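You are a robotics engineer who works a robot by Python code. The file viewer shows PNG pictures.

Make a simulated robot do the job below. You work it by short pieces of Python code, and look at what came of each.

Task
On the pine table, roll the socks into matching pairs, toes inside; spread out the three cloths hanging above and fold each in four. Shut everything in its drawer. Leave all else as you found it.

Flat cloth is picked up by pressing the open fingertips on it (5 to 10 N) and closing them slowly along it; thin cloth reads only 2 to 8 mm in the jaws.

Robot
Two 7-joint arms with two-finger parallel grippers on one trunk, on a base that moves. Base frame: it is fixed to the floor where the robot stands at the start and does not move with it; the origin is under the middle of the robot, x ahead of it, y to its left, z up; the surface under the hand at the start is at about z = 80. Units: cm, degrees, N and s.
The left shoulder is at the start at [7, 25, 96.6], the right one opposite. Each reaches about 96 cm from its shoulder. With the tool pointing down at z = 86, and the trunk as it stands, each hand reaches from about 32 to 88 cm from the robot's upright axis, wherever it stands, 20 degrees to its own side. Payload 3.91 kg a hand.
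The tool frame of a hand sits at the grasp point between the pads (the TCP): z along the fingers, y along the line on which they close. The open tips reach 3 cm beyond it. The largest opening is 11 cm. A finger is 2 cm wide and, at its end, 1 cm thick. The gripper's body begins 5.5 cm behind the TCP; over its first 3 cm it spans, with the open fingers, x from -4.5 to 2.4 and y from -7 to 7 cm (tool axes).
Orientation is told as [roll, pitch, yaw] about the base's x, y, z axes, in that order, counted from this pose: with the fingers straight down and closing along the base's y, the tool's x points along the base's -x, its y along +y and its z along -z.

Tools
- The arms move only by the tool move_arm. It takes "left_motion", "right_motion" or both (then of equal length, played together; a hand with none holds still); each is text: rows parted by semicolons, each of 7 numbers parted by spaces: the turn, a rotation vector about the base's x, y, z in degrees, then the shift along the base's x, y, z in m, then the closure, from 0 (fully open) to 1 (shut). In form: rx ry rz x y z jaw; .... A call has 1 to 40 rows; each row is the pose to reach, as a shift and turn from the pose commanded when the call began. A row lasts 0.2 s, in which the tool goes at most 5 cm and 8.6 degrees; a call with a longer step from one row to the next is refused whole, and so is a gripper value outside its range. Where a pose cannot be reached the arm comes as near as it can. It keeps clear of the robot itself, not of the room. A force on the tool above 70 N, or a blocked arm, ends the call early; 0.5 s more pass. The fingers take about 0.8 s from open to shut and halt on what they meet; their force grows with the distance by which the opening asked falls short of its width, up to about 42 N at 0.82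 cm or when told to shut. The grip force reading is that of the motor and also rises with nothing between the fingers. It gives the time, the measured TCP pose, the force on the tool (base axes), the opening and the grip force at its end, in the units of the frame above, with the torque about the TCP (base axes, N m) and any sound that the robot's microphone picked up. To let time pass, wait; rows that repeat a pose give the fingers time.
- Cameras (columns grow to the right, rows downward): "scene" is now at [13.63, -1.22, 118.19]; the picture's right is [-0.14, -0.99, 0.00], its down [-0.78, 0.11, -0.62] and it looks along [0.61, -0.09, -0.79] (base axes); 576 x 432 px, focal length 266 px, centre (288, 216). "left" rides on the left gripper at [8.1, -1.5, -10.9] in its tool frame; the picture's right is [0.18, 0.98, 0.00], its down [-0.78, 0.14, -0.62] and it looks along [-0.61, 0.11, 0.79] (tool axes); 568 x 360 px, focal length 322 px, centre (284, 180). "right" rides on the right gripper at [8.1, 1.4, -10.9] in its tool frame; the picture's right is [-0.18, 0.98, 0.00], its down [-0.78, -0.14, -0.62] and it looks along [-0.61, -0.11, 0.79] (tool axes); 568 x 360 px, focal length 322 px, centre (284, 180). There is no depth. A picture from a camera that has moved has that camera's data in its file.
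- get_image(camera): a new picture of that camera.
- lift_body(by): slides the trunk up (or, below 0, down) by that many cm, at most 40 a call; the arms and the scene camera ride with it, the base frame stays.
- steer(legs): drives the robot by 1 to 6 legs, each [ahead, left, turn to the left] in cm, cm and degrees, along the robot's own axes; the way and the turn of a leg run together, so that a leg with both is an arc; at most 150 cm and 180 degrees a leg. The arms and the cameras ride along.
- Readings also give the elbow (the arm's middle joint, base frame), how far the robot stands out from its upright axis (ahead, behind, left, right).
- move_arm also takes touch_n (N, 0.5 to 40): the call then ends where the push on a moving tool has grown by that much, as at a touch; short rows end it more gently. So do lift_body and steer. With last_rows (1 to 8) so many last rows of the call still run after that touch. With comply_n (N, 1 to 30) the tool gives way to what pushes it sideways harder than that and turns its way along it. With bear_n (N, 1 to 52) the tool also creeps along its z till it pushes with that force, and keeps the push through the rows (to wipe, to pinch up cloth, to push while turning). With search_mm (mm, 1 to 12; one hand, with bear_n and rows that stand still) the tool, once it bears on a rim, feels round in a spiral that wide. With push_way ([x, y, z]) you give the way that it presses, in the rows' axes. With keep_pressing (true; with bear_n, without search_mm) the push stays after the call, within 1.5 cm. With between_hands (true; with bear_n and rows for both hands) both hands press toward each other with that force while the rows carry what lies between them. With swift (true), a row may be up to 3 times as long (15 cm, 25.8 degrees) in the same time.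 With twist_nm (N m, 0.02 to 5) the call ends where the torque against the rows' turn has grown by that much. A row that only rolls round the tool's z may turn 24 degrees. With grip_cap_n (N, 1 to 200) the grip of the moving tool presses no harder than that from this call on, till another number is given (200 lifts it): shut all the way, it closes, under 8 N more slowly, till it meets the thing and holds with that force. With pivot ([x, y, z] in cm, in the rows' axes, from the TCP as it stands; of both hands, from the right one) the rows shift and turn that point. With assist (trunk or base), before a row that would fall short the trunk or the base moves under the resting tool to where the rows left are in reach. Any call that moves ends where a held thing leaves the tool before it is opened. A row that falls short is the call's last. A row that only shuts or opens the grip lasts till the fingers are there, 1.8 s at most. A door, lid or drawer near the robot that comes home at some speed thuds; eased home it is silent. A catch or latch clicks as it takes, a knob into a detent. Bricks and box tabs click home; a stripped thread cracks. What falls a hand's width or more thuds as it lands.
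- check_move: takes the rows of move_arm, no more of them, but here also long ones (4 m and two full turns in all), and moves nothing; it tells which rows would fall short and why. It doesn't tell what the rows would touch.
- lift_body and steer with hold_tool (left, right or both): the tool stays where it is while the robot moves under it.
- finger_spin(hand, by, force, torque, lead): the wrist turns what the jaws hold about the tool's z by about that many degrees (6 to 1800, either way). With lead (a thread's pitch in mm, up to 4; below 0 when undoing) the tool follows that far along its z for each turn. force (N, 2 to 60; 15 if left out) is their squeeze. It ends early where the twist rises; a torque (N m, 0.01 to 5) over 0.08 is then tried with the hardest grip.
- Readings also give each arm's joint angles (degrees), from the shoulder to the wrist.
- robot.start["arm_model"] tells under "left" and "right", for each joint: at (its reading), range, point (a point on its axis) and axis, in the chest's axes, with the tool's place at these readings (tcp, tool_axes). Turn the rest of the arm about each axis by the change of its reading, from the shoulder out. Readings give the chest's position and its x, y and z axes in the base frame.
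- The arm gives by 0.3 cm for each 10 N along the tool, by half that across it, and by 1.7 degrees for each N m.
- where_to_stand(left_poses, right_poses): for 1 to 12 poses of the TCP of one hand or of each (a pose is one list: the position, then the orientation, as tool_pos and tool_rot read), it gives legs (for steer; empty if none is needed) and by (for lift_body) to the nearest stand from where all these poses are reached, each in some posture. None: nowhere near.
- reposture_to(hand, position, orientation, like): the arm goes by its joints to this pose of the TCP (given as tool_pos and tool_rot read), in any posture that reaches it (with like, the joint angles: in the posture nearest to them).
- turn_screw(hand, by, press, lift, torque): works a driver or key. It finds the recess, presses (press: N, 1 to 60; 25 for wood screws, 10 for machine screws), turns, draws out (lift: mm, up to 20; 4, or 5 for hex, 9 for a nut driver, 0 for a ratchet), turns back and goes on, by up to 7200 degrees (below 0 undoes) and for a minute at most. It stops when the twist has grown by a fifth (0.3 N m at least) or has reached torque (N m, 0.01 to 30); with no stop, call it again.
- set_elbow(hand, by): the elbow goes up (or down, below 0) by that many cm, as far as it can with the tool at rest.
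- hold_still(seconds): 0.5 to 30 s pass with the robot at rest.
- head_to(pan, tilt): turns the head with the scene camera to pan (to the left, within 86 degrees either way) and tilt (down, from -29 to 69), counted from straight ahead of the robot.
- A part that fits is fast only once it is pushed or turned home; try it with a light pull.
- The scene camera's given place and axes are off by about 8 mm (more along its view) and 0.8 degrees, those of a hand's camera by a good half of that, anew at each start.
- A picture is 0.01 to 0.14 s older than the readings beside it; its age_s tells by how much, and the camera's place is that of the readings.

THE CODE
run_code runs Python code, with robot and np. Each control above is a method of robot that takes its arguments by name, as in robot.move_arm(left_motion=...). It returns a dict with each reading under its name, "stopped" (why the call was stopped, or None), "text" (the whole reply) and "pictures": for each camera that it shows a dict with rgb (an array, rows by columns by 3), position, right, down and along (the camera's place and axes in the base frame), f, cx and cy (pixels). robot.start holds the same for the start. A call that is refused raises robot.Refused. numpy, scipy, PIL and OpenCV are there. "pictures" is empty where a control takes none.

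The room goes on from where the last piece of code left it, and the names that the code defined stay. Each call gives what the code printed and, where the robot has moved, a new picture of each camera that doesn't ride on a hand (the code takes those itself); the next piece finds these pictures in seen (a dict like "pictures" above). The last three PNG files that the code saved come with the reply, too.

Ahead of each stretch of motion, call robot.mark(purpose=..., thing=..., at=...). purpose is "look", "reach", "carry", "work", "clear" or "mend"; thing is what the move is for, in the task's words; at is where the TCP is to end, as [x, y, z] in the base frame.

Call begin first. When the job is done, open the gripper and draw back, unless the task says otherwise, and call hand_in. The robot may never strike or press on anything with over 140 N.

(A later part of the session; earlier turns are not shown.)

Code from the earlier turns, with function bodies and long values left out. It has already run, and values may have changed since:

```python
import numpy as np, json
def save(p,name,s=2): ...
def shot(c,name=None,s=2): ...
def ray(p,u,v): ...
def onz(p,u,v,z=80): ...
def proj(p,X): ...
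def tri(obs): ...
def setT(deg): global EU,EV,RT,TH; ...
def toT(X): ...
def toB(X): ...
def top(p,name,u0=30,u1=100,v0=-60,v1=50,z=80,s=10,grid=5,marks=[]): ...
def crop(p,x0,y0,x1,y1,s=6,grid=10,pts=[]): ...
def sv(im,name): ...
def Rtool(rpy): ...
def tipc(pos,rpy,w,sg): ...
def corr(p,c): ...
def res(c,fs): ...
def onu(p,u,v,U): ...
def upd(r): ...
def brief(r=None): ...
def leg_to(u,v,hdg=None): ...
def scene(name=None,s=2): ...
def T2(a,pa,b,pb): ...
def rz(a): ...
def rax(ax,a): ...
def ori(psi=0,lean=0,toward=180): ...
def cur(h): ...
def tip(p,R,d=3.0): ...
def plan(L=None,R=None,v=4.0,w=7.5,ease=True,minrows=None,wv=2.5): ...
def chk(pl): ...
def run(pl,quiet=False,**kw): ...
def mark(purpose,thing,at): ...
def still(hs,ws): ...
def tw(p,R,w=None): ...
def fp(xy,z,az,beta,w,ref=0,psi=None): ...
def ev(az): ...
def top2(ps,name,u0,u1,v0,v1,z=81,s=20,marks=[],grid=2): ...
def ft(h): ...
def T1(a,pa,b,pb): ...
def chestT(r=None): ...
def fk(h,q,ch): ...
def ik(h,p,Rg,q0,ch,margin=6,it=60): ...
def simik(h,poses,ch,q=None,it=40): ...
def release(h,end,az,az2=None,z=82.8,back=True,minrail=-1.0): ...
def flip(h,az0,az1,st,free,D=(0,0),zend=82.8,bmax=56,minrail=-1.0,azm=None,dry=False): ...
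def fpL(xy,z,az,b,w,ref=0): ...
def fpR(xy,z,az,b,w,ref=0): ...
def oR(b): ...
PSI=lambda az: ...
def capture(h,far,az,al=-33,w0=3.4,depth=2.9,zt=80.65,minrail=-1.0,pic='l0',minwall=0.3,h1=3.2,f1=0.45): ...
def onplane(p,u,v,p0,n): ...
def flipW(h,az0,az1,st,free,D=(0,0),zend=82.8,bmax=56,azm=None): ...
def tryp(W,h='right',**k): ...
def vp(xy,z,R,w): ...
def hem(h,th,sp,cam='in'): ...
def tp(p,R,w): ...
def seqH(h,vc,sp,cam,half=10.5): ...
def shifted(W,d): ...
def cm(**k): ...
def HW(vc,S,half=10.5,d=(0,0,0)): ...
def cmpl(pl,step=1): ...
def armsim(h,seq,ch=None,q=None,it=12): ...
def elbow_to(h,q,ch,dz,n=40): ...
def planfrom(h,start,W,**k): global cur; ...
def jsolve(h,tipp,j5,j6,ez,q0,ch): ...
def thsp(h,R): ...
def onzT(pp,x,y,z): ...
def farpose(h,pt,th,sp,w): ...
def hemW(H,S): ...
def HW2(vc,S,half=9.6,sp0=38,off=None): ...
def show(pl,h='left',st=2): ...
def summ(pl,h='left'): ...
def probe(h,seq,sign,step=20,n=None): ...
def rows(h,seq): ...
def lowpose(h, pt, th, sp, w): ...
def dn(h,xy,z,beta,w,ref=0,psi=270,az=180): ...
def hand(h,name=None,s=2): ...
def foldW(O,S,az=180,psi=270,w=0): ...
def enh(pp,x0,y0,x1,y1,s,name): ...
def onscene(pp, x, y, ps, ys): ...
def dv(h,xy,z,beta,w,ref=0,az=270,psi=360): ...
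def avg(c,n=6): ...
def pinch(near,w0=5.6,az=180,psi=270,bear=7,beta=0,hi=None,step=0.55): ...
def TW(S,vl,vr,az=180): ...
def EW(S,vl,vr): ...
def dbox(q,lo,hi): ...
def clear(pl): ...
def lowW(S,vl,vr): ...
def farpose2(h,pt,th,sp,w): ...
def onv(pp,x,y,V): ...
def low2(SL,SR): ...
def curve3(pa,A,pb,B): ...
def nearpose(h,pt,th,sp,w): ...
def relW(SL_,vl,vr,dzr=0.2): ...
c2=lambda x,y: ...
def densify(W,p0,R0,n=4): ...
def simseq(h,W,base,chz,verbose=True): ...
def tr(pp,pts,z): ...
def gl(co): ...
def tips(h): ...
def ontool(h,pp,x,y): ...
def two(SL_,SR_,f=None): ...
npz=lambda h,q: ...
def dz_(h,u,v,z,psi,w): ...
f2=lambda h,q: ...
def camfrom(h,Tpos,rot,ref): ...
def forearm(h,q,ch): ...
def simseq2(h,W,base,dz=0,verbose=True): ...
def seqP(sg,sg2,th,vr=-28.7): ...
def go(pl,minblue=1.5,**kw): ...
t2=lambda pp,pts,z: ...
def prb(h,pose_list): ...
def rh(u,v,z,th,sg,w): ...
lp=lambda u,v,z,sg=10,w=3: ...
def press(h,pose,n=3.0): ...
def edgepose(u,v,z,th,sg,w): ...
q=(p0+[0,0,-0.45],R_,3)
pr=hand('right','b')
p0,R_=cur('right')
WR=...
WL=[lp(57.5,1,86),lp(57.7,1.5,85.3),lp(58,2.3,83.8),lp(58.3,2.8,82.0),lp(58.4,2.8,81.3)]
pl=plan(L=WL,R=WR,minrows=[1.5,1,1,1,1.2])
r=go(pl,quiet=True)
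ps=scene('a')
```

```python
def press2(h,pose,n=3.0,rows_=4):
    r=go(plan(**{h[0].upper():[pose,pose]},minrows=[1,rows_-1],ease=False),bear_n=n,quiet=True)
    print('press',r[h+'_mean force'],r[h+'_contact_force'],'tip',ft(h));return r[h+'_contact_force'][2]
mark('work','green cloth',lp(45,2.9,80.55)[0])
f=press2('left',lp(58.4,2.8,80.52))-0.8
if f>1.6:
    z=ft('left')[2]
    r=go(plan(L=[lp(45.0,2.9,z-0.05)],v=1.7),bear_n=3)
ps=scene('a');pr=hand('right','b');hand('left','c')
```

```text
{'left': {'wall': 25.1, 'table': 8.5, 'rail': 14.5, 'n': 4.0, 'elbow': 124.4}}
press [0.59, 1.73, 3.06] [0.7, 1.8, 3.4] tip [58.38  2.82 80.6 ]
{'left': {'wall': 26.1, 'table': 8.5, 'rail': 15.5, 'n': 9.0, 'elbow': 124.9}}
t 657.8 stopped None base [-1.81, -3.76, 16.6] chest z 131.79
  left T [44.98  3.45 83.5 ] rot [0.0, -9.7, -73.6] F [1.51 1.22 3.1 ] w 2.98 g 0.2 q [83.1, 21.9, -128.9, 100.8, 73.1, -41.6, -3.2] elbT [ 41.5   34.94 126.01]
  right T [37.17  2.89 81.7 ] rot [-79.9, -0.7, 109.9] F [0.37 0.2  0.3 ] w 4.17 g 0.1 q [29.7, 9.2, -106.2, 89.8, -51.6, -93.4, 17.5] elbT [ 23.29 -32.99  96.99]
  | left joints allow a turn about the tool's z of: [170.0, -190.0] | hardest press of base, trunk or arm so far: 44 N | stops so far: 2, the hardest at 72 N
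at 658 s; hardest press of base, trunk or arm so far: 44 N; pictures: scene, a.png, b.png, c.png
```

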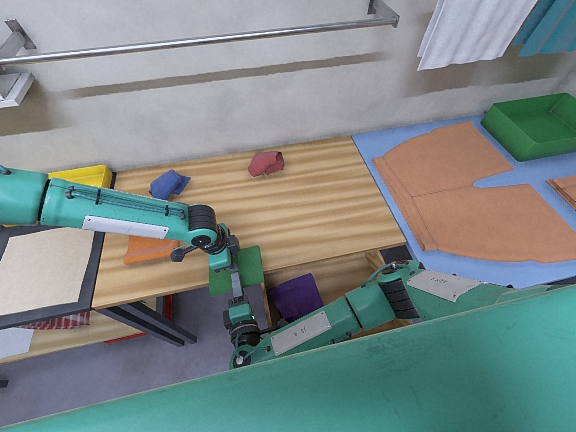

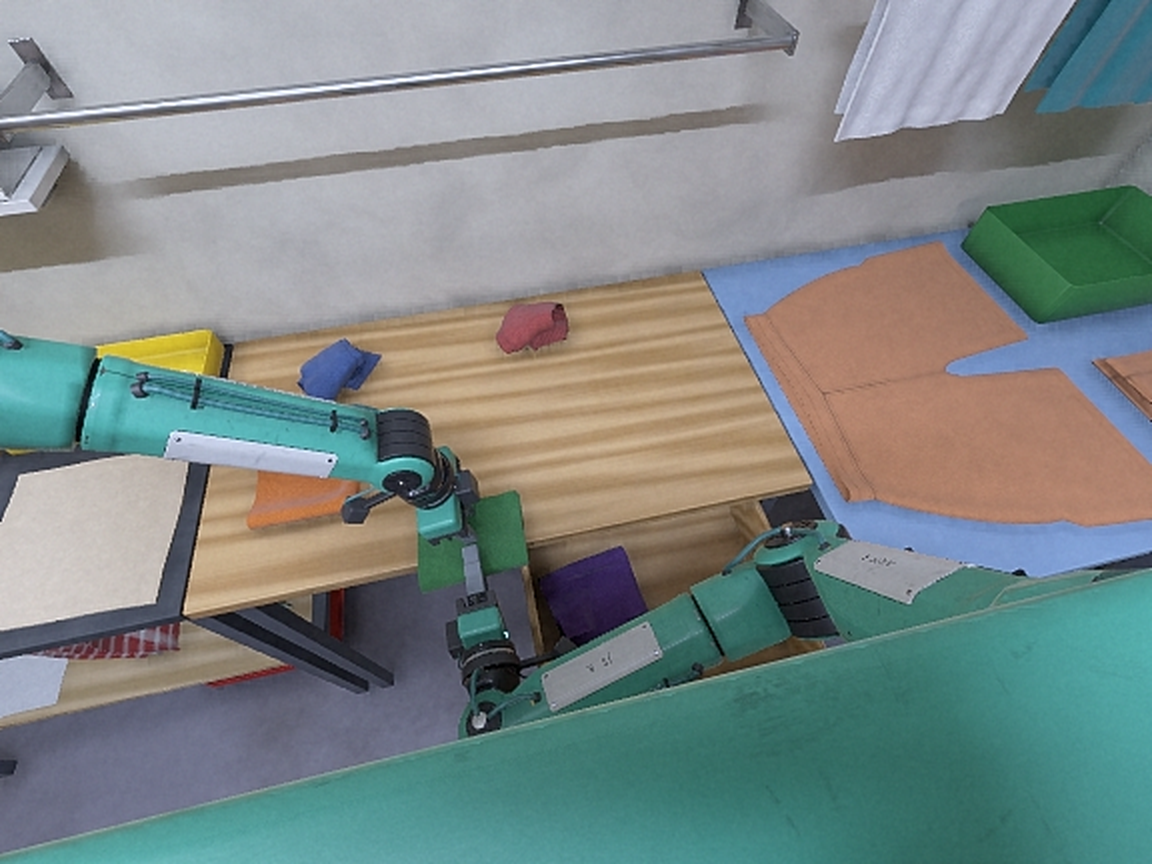

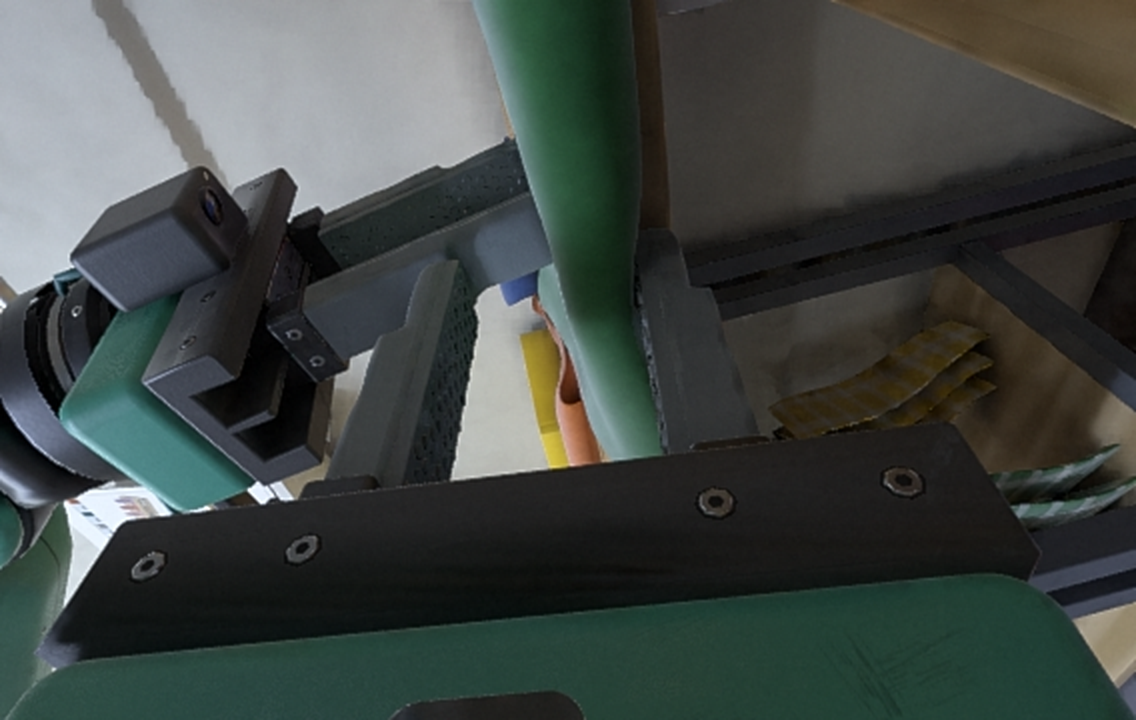

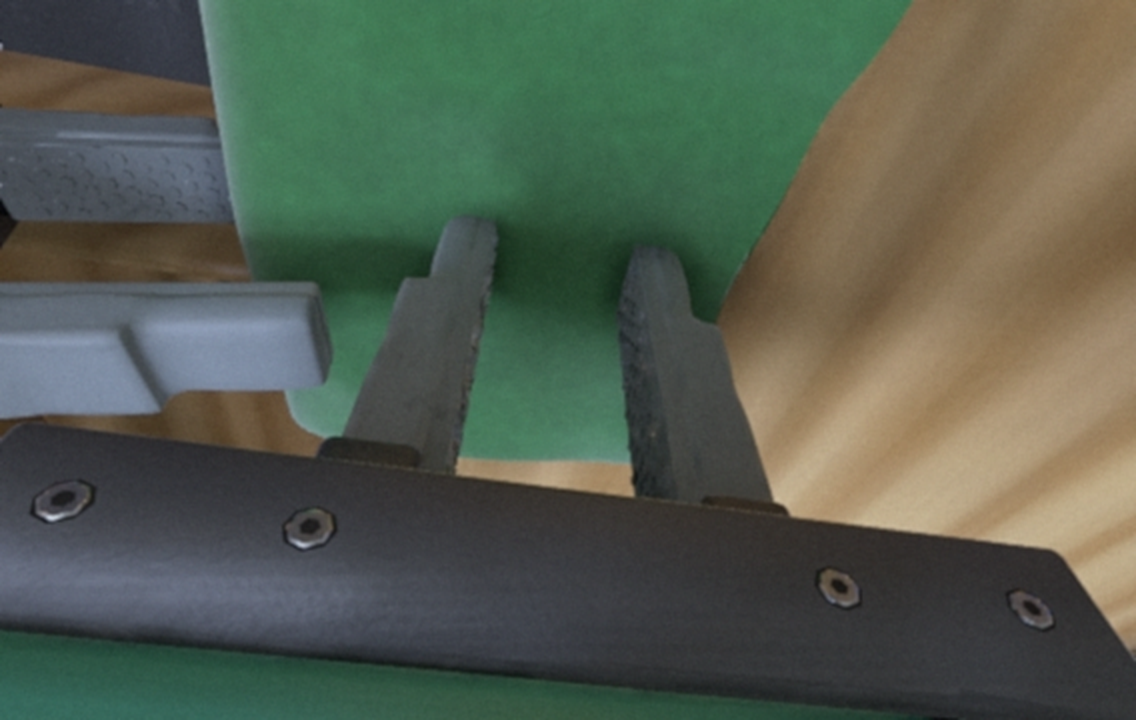

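```python
WR=[f2('right',(40.15,3,79.7,-10,3,2.8)),f2('right',(40.25,3,80.1,-10,3,1.2)),f2('right',(40.2,3,80.3,-10,3,0))]
mark('reach','green cloth',WR[-1][0])
r=go(plan(R=WR,minrows=[1.5,1.5,2.5],ease=False),quiet=True)
print(r['right_width'],r['right_grip_force'],r['right_contact_force'],r['stopped'])
assert r['stopped'] is None and 0.2<r['right_width']<0.9 or r['right_grip_force']>20
p0,R_=cur('right')
WL=[lp(45.1,3.0,83),lp(48.5,6.5,87),lp(54,15,88),lp(58.5,24,87)]
WR=[(p0,R_,0),(p0+[-0.2,0,0.5],R_,0),f2('right',(37.5,3,83.3,-12,3,0)),f2('right',(32.5,2,86,-18,3,0))]
pl=plan(L=WL,R=WR,v=3.2,minrows=[1.5,1,2,2])
mark('carry','green cloth',rh(24,-30,68,-117,3,0)[0])
r=go(pl)
ps=scene('a');pr=hand('right','b')
```

```text
blue 15.6
{'right': {'wall': 57.1, 'table': 3.3, 'rail': 47.8, 'n': 6.0, 'elbow': 96.9}}
1.05 32.4 [0.2, 0.2, 0.3] None
blue 13.3
{'left': {'wall': 25.0, 'table': 9.3, 'rail': 12.8, 'n': 11.0, 'elbow': 126.3}, 'right': {'wall': 57.2, 'table': 3.2, 'rail': 48.1, 'n': 11.0, 'elbow': 95.9}}
t 663.3 stopped None base [-1.81, -3.76, 16.6] chest z 131.78
  left T [58.47 24.46 89.84] rot [-0.2, -10.4, -73.2] F [0.7  0.94 0.2 ] w 2.98 g 0.1 q [87.0, 43.2, -121.4, 86.2, 99.7, -49.7, -52.1] elbT [ 34.43  47.6  129.19]
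  right T [29.66  1.79 87.01] rot [-72.3, -1.1, 109.4] F [0.37 0.2  0.1 ] w 1.05 g 32.0 q [24.0, 12.5, -104.2, 106.8, -51.8, -100.2, 5.8] elbT [ 19.68 -35.25  95.59]
  | left joints allow a turn about the tool's z of: [120.0, -230.0] | right joints allow a turn about the tool's z of: [180.0, -190.0] | hardest press of base, trunk or arm so far: 44 N | stops so far: 2, the hardest at 72 N
at 664 s; hardest press of base, trunk or arm so far: 44 N; pictures: scene, a.png, b.png
```

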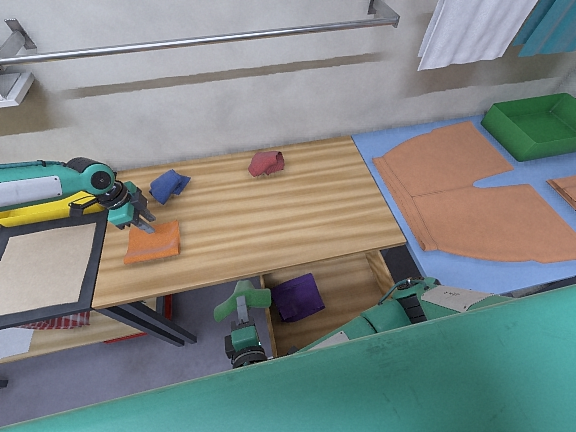

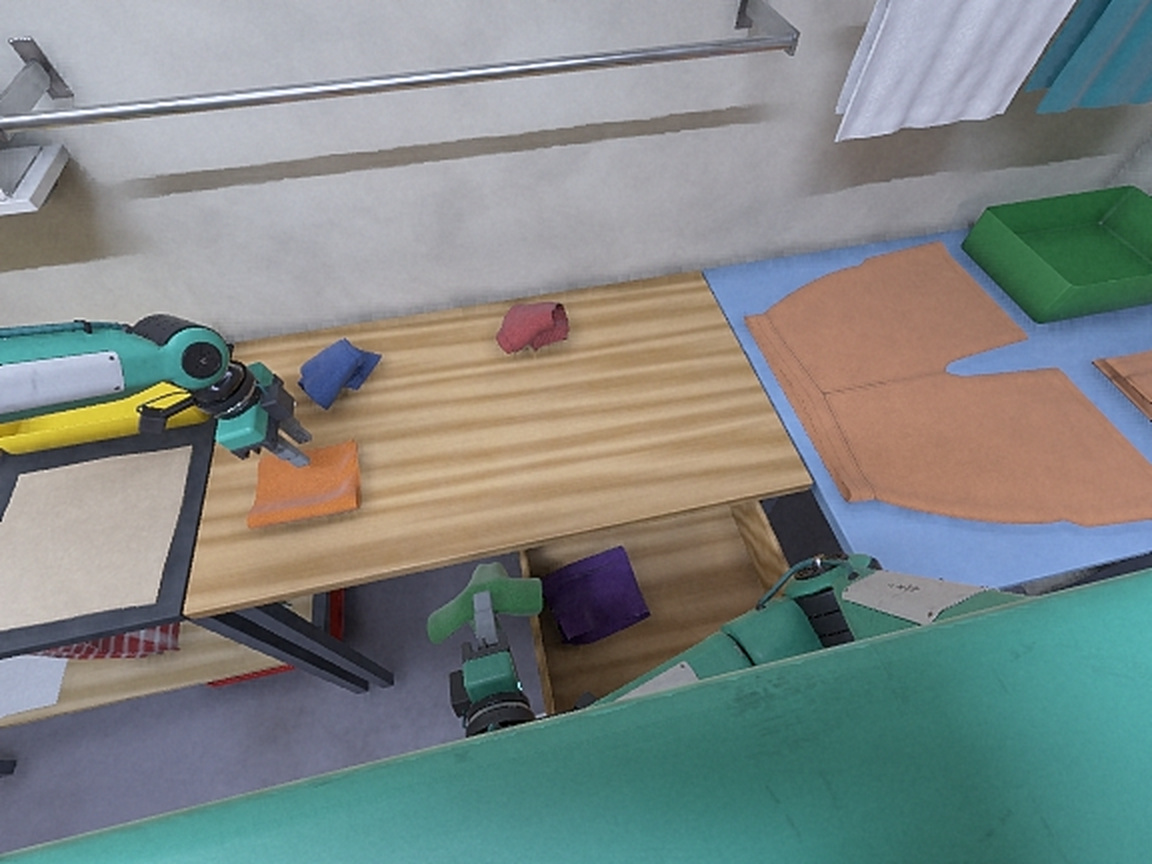

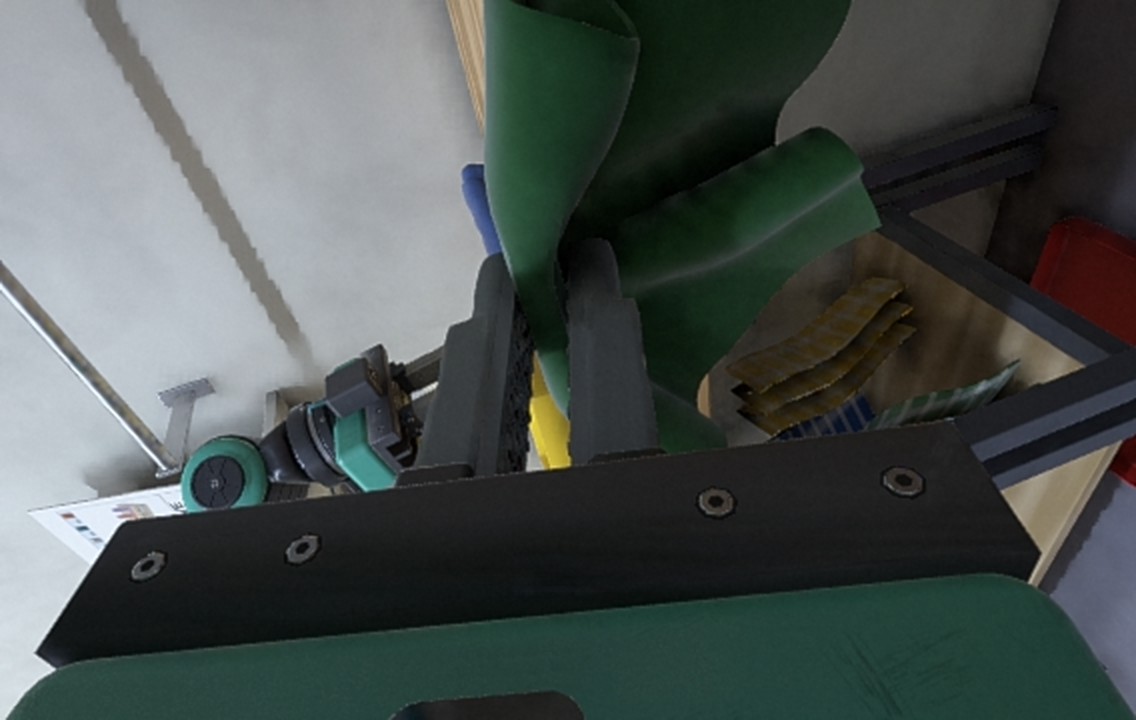

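```python
W=[rh(32,-4,87.8,-27,3,0),rh(29,-16,87.3,-50,3,0),rh(25,-26.5,84,-76,3,0),rh(20.5,-30.3,80,-95,3,0),rh(18.5,-30.5,77.3,-103,3,0)]
pl=plan(R=W,v=3.0,w=5.5)
print(summ(pl,'right'));show(pl,'right',3)
r=go(pl)
ps=scene('a');pr=hand('right','b')
```

```text
end q [ 32.  64. -92. 126.  48. -67. -20.] elb 96..117 j5 -49..48 maxstep 7 err 0.0
   0 [26.8  0.1 88.8] [  24.   15. -103.  111.  -50. -100.    4.] [ 20. -37.  96.] 0.0 0.0
   3 [26.3 -8.5 91.1] [ 24.  29. -98. 127. -36. -97.   1.] [ 18. -46.  99.] 0.0 0.0
   6 [ 25.1 -16.9  91.9] [ 24.  44. -93. 138. -16. -91.   1.] [ 16. -55. 104.] 0.0 0.0
   9 [ 24.2 -24.1  90.9] [ 27.  58. -89. 141.   6. -79.  -1.] [ 15. -61. 112.] 0.0 0.0
   12 [ 22.6 -28.9  88.5] [ 31.  66. -89. 137.  27. -70.  -9.] [ 13. -64. 116.] 0.0 0.0
   15 [ 20.2 -30.8  84.1] [ 32.  65. -91. 128.  46. -67. -19.] [ 14. -64. 116.] 0.0 0.0
blue 11.2
{'right': {'wall': 60.7, 'table': 7.4, 'rail': 48.8, 'n': 17.0, 'elbow': 96.0}}
t 668.4 stopped None base [-1.81, -3.76, 16.6] chest z 131.71
  left T [58.44 24.34 89.86] rot [-0.2, -10.4, -73.2] F [1.1  1.24 0.5 ] w 2.98 g 0.1 q [87.1, 43.2, -121.4, 86.2, 99.7, -49.7, -52.1] elbT [ 34.48  47.69 129.19]
  right T [ 19.14 -30.64  80.19] rot [12.8, -3.1, 106.1] F [0.91 0.25 0.1 ] w 0.42 g 5.2 q [31.8, 64.2, -92.2, 126.8, 47.1, -66.6, -19.1] elbT [ 14.13 -63.55 115.4 ]
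  | right joints allow a turn about the tool's z of: [270.0, -170.0] | hardest press of base, trunk or arm so far: 44 N | stops so far: 2, the hardest at 72 N
at 669 s; hardest press of base, trunk or arm so far: 44 N; pictures: scene, a.png, b.png
```

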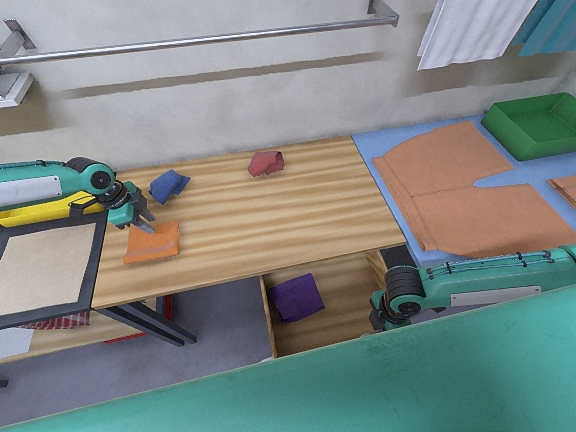

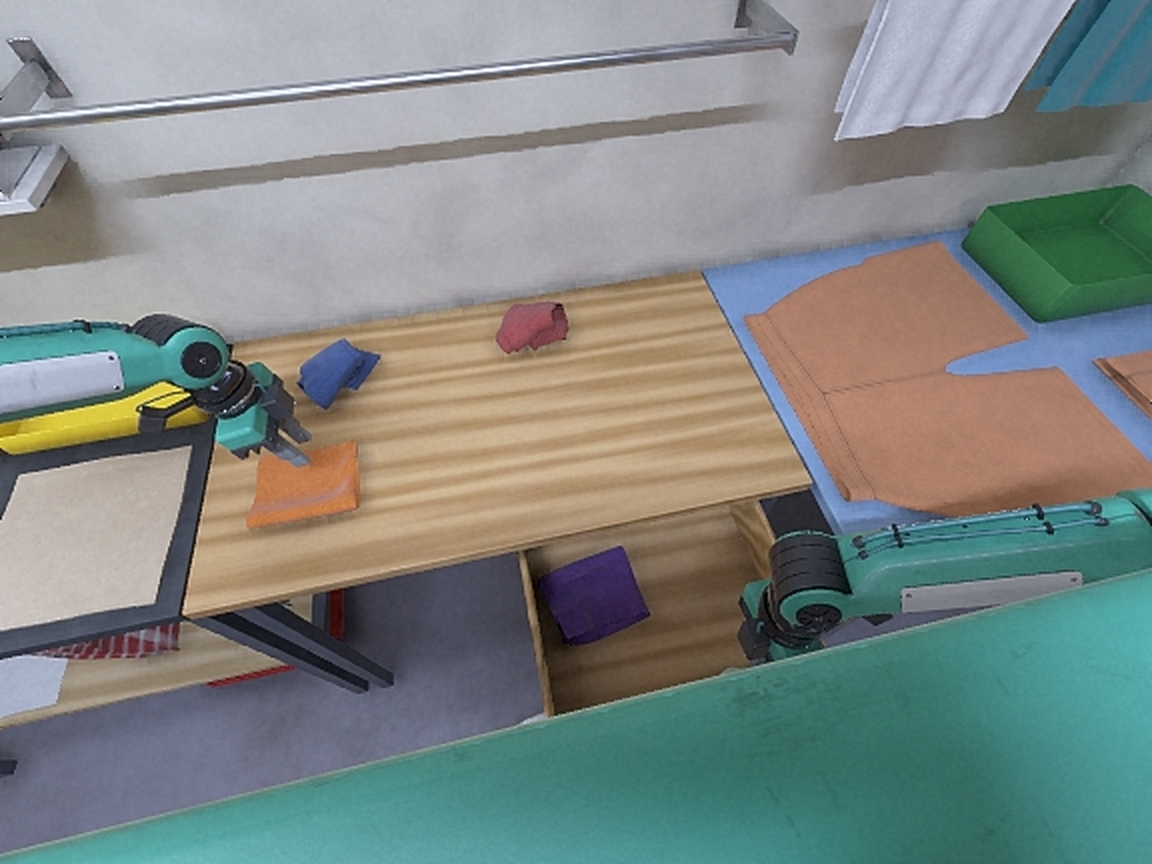

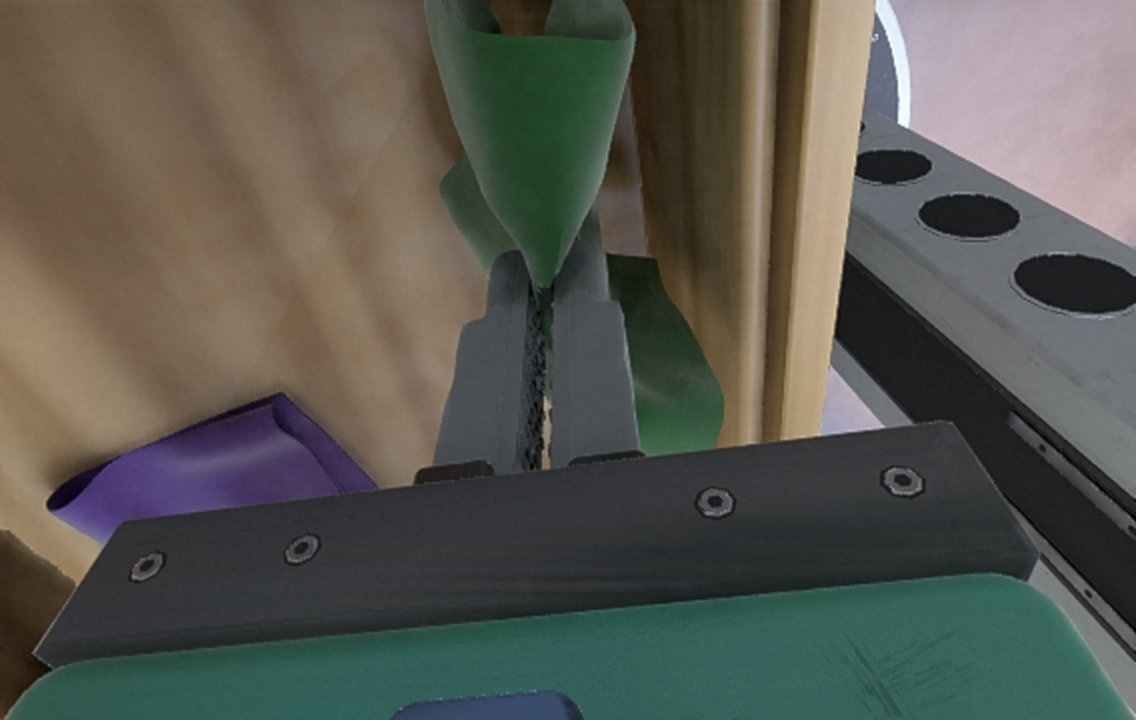

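```python
r0=robot.get_image(camera='right');print({k:r0[k] for k in r0 if 'width' in k or 'grip' in k})
W=[rh(19.6,-30.5,75.3,-106,3,0),rh(22.3,-30.5,72.3,-111,3,0)]
pl=plan(R=W,v=1.6,w=4)
r=go(pl)
pr=hand('right','b');ps=scene('a')
```

```text
{}
blue 13.4
{'right': {'wall': 54.8, 'table': 6.7, 'rail': 44.2, 'n': 6.0, 'elbow': 112.2}}
t 670.4 stopped None base [-1.81, -3.76, 16.6] chest z 131.82
  left T [58.45 24.35 89.89] rot [-0.2, -10.4, -73.2] F [1.17 1.11 0.3 ] w 2.98 g 0.1 q [87.0, 43.2, -121.4, 86.2, 99.7, -49.7, -52.1] elbT [ 34.48  47.69 129.19]
  right T [ 23.41 -30.59  75.15] rot [21.1, -2.7, 105.7] F [0.72 0.31 0.1 ] w 0.42 g 5.3 q [35.3, 56.4, -92.2, 111.4, 61.7, -67.2, -29.8] elbT [ 17.8  -60.69 112.41]
  | right joints allow a turn about the tool's z of: [210.0, -150.0] | hardest press of base, trunk or arm so far: 44 N | stops so far: 2, the hardest at 72 N
at 671 s; hardest press of base, trunk or arm so far: 44 N; pictures: scene, b.png, a.png
```

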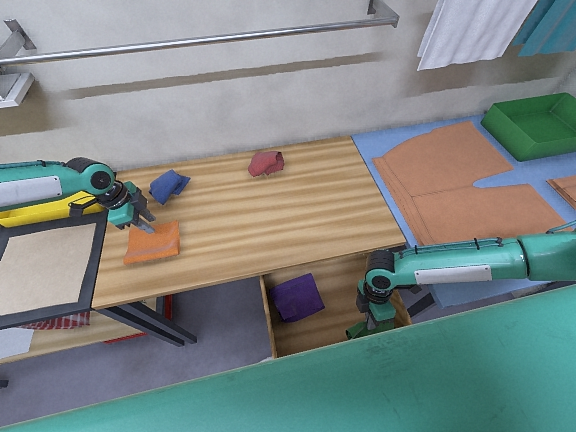

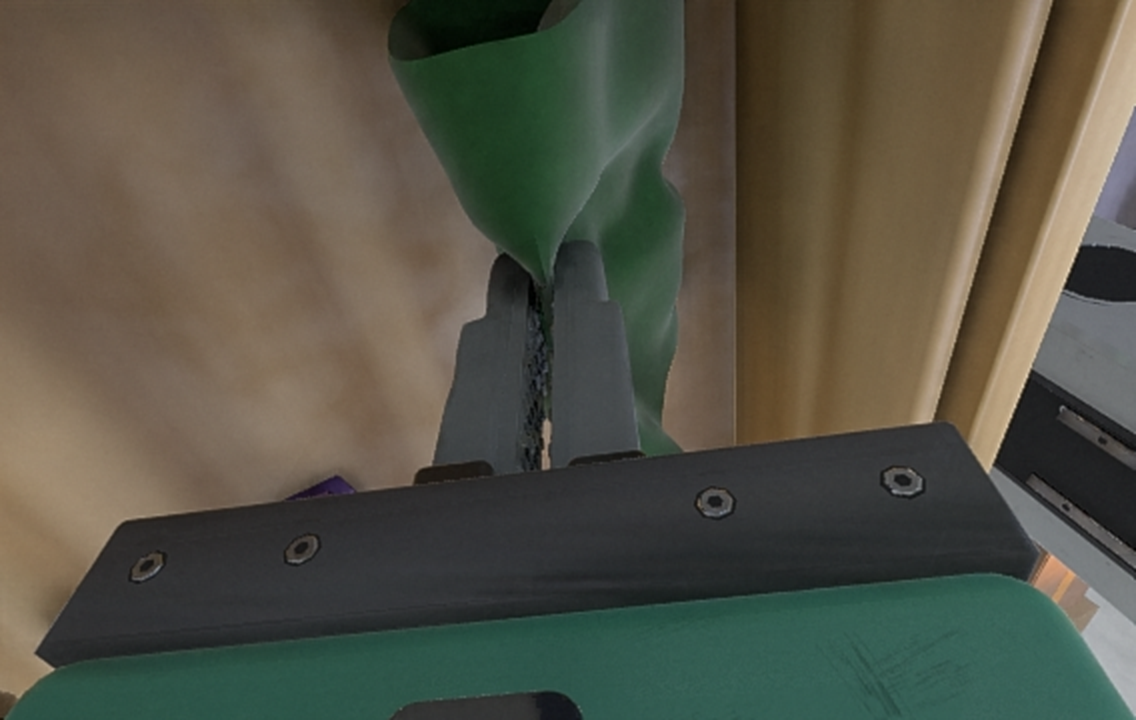

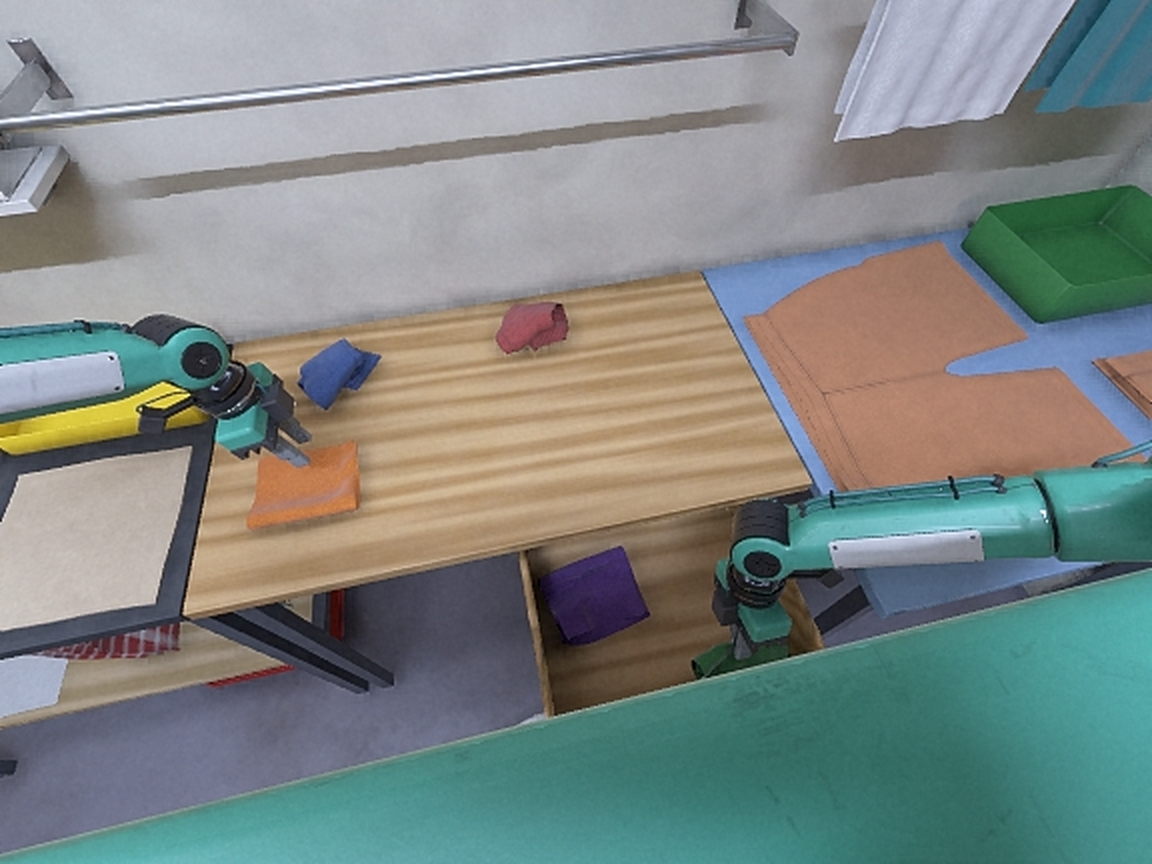

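```python
W=[rh(24.0,-30.3,69.9,-114,3,0),rh(25.2,-30.2,68.0,-117,3,0)]
pl=plan(R=W,v=1.4,w=4)
r=go(pl)
pr=hand('right','b');ps=scene('a')
```

```text
blue 10.2
{'right': {'wall': 49.8, 'table': 1.6, 'rail': 41.8, 'n': 5.0, 'elbow': 109.5}}
t 671.9 stopped None base [-1.81, -3.76, 16.6] chest z 131.82
  left T [58.45 24.36 89.89] rot [-0.2, -10.4, -73.2] F [1.1  1.24 0.3 ] w 2.98 g 0.0 q [87.0, 43.3, -121.4, 86.2, 99.7, -49.7, -52.1] elbT [ 34.48  47.69 129.19]
  right T [ 26.56 -30.36  70.58] rot [27.2, -2.7, 105.5] F [ 0.77 -0.23  1.  ] w 0.42 g 5.9 q [35.8, 49.2, -91.3, 97.2, 70.7, -68.6, -39.1] elbT [ 20.25 -57.46 109.38]
  | right joints allow a turn about the tool's z of: [220.0, -130.0] | hardest press of base, trunk or arm so far: 44 N | stops so far: 2, the hardest at 72 N
at 672 s; hardest press of base, trunk or arm so far: 44 N; pictures: scene, b.png, a.png
```

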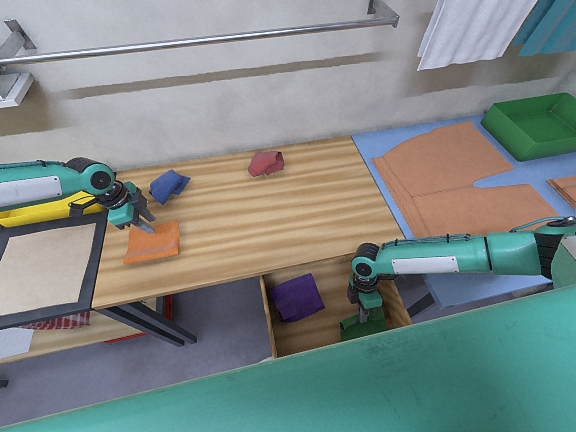

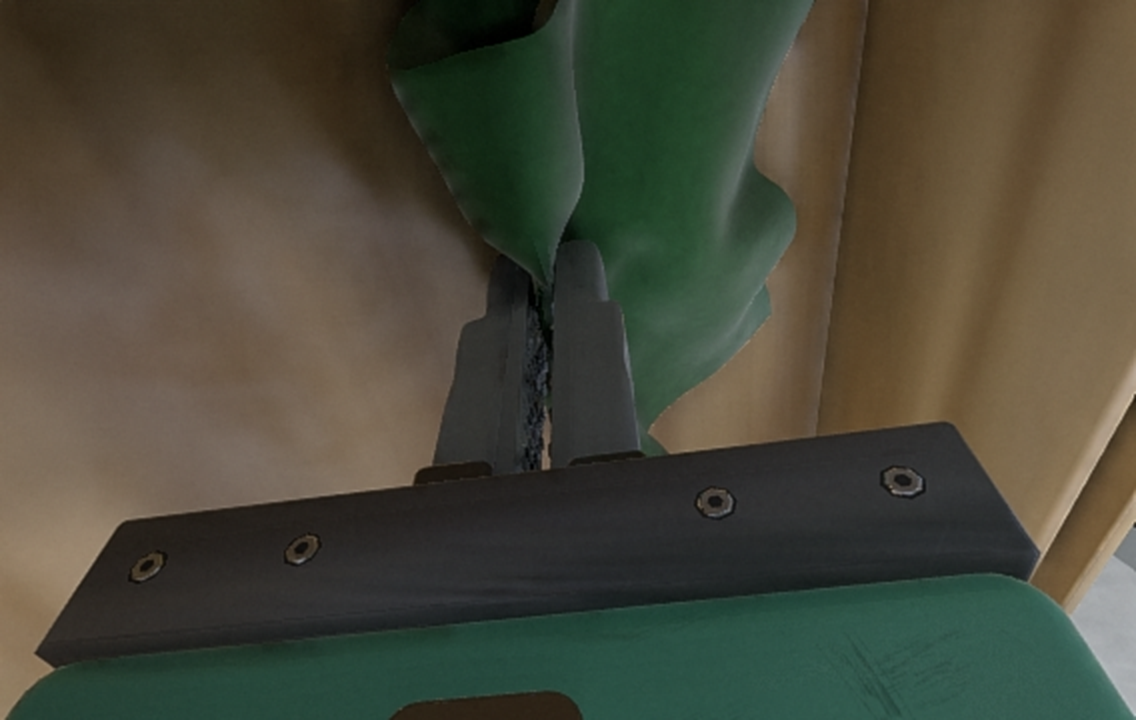

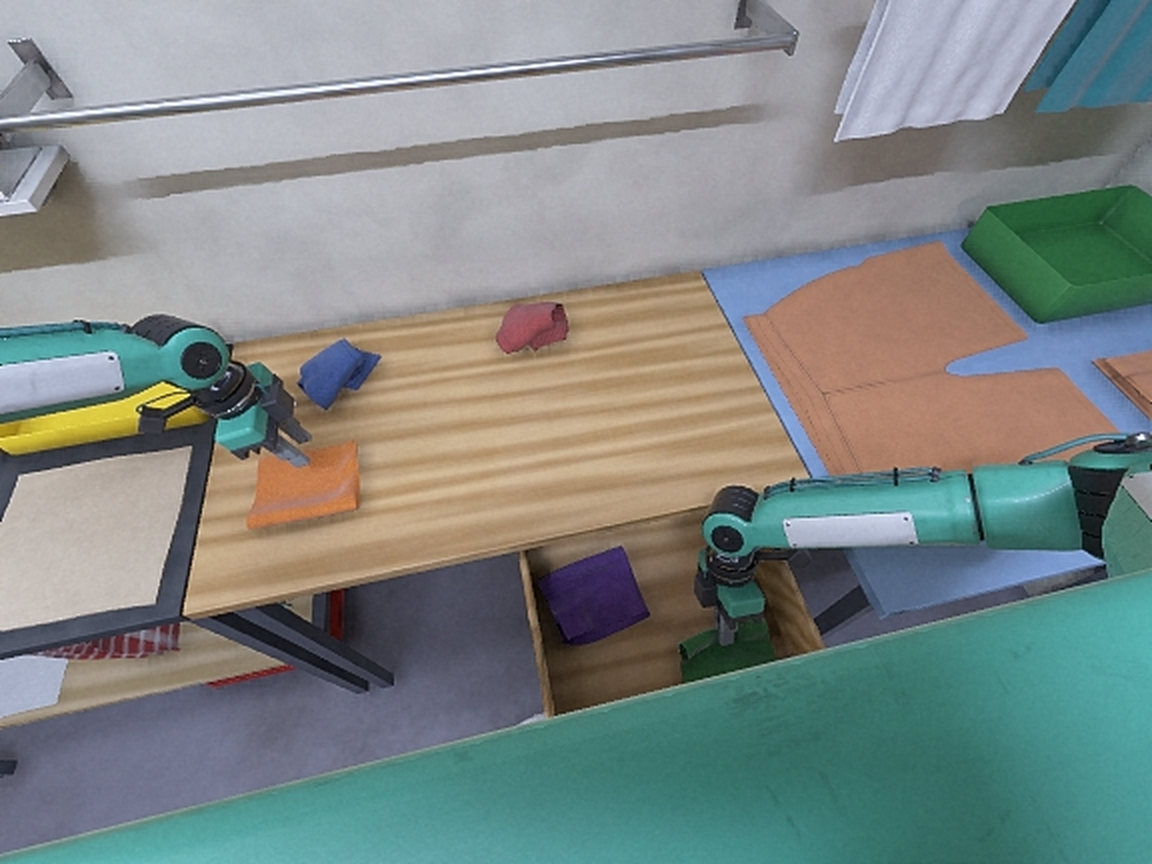

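```python
S=[(24.95,-30.2,68.1,-117,3,2.0),(26.8,-30.2,67.8,-114,3,2.0),(28.6,-30.2,68.0,-107,3,2.0),(29.4,-30.2,71.5,-100,3,2.4),(27,-30,78.5,-92,0,3)]
pl=plan(R=[npz('right',q) for q in S],minrows=[3,2,2,1.5,2])
print(summ(pl,'right'))
mark('clear','green cloth',pl['right'][-1][0])
r=go(pl)
ps=scene('a');pr=hand('right','b')
top2([ps,pr],'c',10,45,-42,-10,z=66.8,s=18,grid=2)
```

```text
end q [ 38.  60. -90. 123.  44. -70. -18.] elb 109..115 j5 44..71 maxstep 8 err 0.0
blue 10.0
{'right': {'wall': 48.4, 'table': 1.3, 'rail': 40.3, 'n': 12.0, 'elbow': 109.2}}
t 675.0 stopped None base [-1.81, -3.76, 16.6] chest z 131.79
  left T [58.47 24.35 89.88] rot [-0.2, -10.4, -73.2] F [0.95 1.07 0.7 ] w 2.98 g 0.0 q [87.0, 43.2, -121.4, 86.1, 99.8, -49.7, -52.2] elbT [ 34.45  47.61 129.21]
  right T [ 28.65 -30.07  81.55] rot [1.9, 0.3, 106.4] F [0.63 0.02 0.1 ] w 2.83 g 0.0 q [38.3, 60.3, -89.7, 123.8, 43.3, -70.5, -17.7] elbT [ 17.45 -62.23 114.89]
  | right joints allow a turn about the tool's z of: [270.0, -180.0] | hardest press of base, trunk or arm so far: 44 N | stops so far: 2, the hardest at 72 N
at 675 s; hardest press of base, trunk or arm so far: 44 N; pictures: scene, a.png, b.png, c.png
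```

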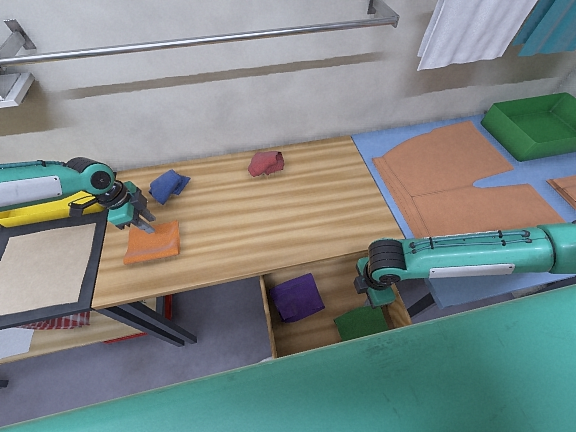

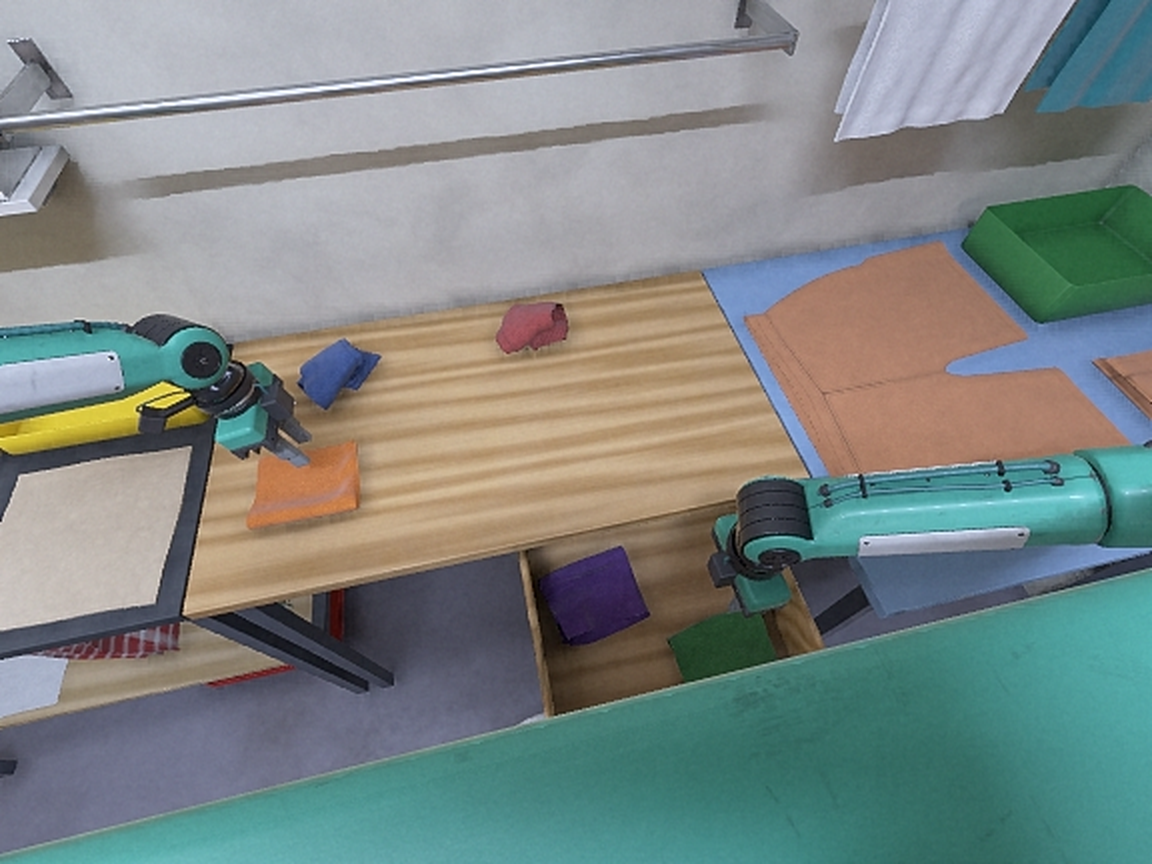

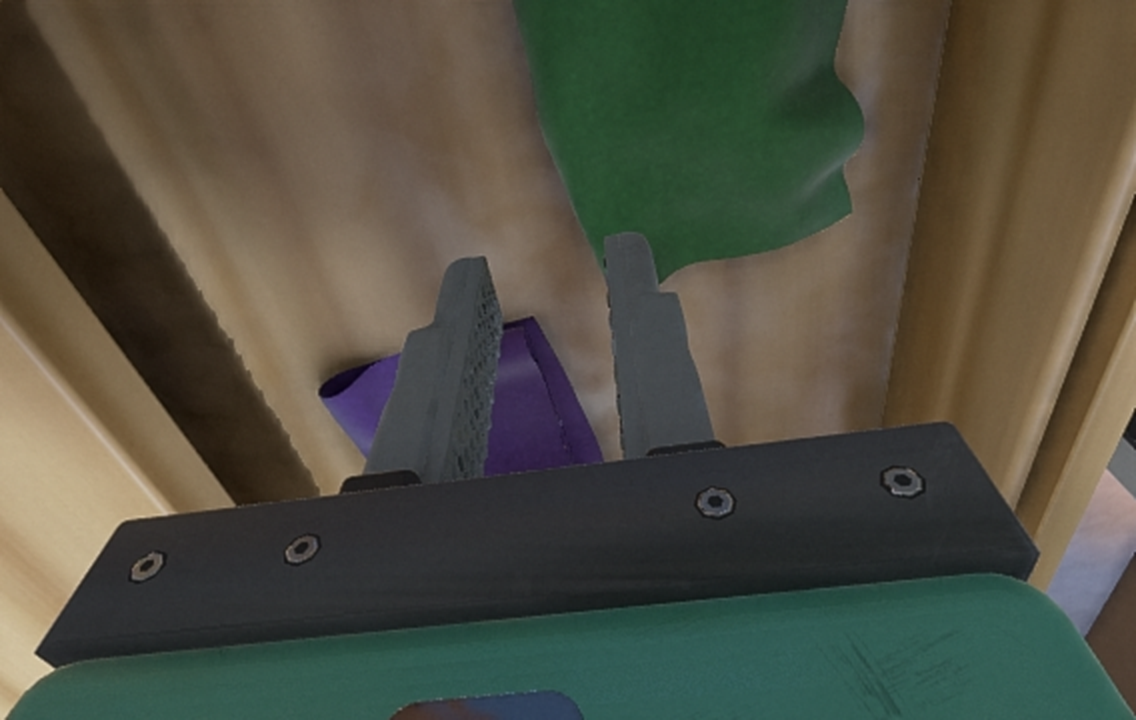

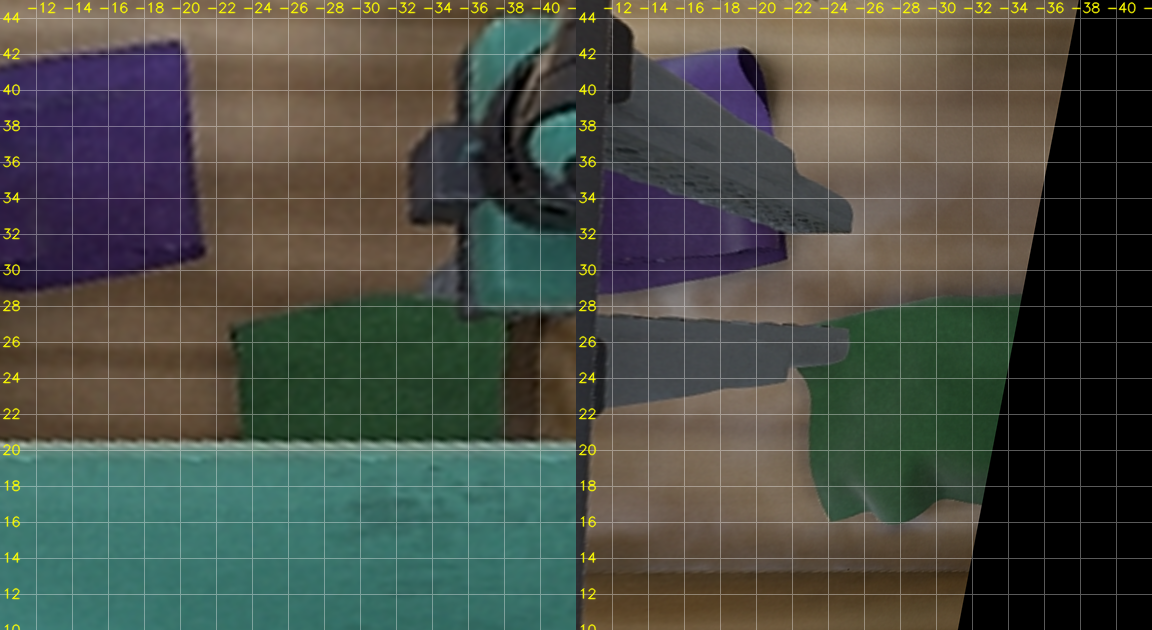

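```python
for V,sg in((10,10),(14,15),(18,15),(22,20),(26,20)):
    print(V,sg)
    Wt=[rh(31,-14,84,-55,sg,3.5),rh(34,V-8,83,-22,sg,4),f2('right',(39.8,V,79.1,-10,sg,4.2)),rh(32.5,V-1,86,-18,sg,0),rh(30,-3,87.5,-45,sg,0),rh(18.5,-12.7,77.3,-103,sg,0)]
    simseq2('right',Wt,(-3,-3))
pl_=hand('left','b')
top2([ps,pl_],'c',46,70,14,38,z=80.6,s=20,grid=2)
```

```text
10 10
   [ 31. -14.  84.] [ 29.  44. -93. 132.  -9. -78.   2.] el [ 18. -55. 105.] err 0.0 j6 -70 blue 17.6
   [34.  2. 83.] [  23.   17. -100.  106.  -49.  -86.    8.] el [ 19. -38.  96.] err 0.0 j6 -82 blue 11.1
   [40.2 10.  81.2] [  26.    4. -100.   84.  -56.  -83.   15.] el [ 21. -29.  96.] err 0.0 j6 -83 blue 12.5
   [32.5  9.  86. ] [  22.    7. -101.  101.  -52.  -91.    3.] el [ 18. -31.  95.] err 0.0 j6 -84 blue 15.2
   [30.  -3.  87.5] [ 21.  25. -91. 128. -24. -92.  -5.] el [ 17. -43.  97.] err 0.0 j6 -91 blue 10.8
   [ 18.5 -12.7  77.3] [ 18.  40. -76. 123.  41. -81. -13.] el [ 14. -52. 101.] err 0.0 j6 -81 blue 11.0
14 15
   [ 31. -14.  84.] [ 27.  47. -91. 132.  -9. -70.   2.] el [ 17. -56. 106.] err 0.0 j6 -69 blue 18.3
   [34.  6. 83.] [ 21.  14. -97. 103. -50. -80.   6.] el [ 18. -36.  95.] err 0.0 j6 -75 blue 10.8
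   [40.2 14.  81.2] [ 24.   1. -98.  80. -59. -76.  14.] el [ 20. -27.  95.] err 0.0 j6 -76 blue 13.3
   [32.5 13.  86. ] [ 20.   4. -98.  98. -54. -83.   2.] el [ 17. -29.  94.] err 0.0 j6 -77 blue 16.5
   [30.  -3.  87.5] [ 19.  28. -89. 129. -24. -84.  -6.] el [ 16. -45.  98.] err 0.0 j6 -84 blue 10.6
   [ 18.5 -12.7  77.3] [ 19.  43. -78. 123.  44. -73. -14.] el [ 15. -54. 103.] err 0.0 j6 -73 blue 11.7
18 15
   [ 31. -14.  84.] [ 27.  47. -91. 132.  -9. -70.   2.] el [ 17. -56. 106.] err 0.0 j6 -69 blue 18.3
   [34. 10. 83.] [ 21.   9. -98.  99. -49. -81.   5.] el [ 18. -32.  95.] err 0.0 j6 -76 blue 11.3
   [40.2 18.  81.2] [ 24.  -5. -99.  74. -58. -76.  15.] el [ 20. -23.  96.] err 0.0 j6 -76 blue 16.0
   [32.5 17.  86. ] [ 20.  -1. -98.  92. -52. -84.   2.] el [ 17. -25.  94.] err 0.0 j6 -78 blue 19.9
   [30.  -3.  87.5] [ 19.  28. -89. 129. -24. -84.  -5.] el [ 16. -45.  98.] err 0.0 j6 -84 blue 10.7
   [ 18.5 -12.7  77.3] [ 20.  43. -79. 123.  44. -73. -14.] el [ 15. -54. 103.] err 0.0 j6 -73 blue 11.7
22 20
   [ 31. -14.  84.] [ 25.  50. -89. 132.  -9. -62.   1.] el [ 16. -58. 107.] err 0.0 j6 -62 blue 18.7
   [34. 14. 83.] [ 19.   6. -95.  95. -50. -73.   4.] el [ 17. -30.  94.] err 0.0 j6 -68 blue 11.0
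   [40.2 22.  81.2] [ 23.  -8. -96.  69. -61. -69.  15.] el [ 19. -21.  96.] err 0.0 j6 -69 blue 17.5
   [32.5 21.  86. ] [ 18.  -4. -96.  88. -54. -76.   1.] el [ 16. -23.  94.] err 0.0 j6 -70 blue 21.6
   [30.  -3.  87.5] [ 17.  31. -86. 130. -24. -76.  -7.] el [ 14. -47.  98.] err 0.0 j6 -76 blue 10.7
   [ 18.5 -12.7  77.3] [ 21.  46. -80. 123.  46. -65. -15.] el [ 15. -56. 105.] err 0.0 j6 -65 blue 12.7
26 20
   [ 31. -14.  84.] [ 25.  50. -89. 132.  -9. -62.   1.] el [ 16. -58. 107.] err 0.0 j6 -62 blue 18.7
   [34. 18. 83.] [ 20.  -0. -96.  89. -49. -74.   4.] el [ 17. -26.  94.] err 0.0 j6 -69 blue 10.8
   [40.2 26.  81.2] [ 23. -14. -97.  61. -60. -68.  17.] el [ 19. -17.  97.] err 0.0 j6 -68 blue 21.0
   [32.5 25.  86. ] [ 18. -10. -96.  81. -53. -76.   3.] el [ 16. -19.  95.] err 0.0 j6 -70 blue 25.5
   [30.  -3.  87.5] [ 17.  31. -86. 130. -24. -76.  -7.] el [ 15. -47.  98.] err 0.0 j6 -76 blue 10.8
   [ 18.5 -12.7  77.3] [ 21.  46. -81. 123.  46. -65. -15.] el [ 15. -56. 105.] err 0.0 j6 -65 blue 12.7
at 675 s; hardest press of base, trunk or arm so far: 44 N; pictures: b.png, c.png
```

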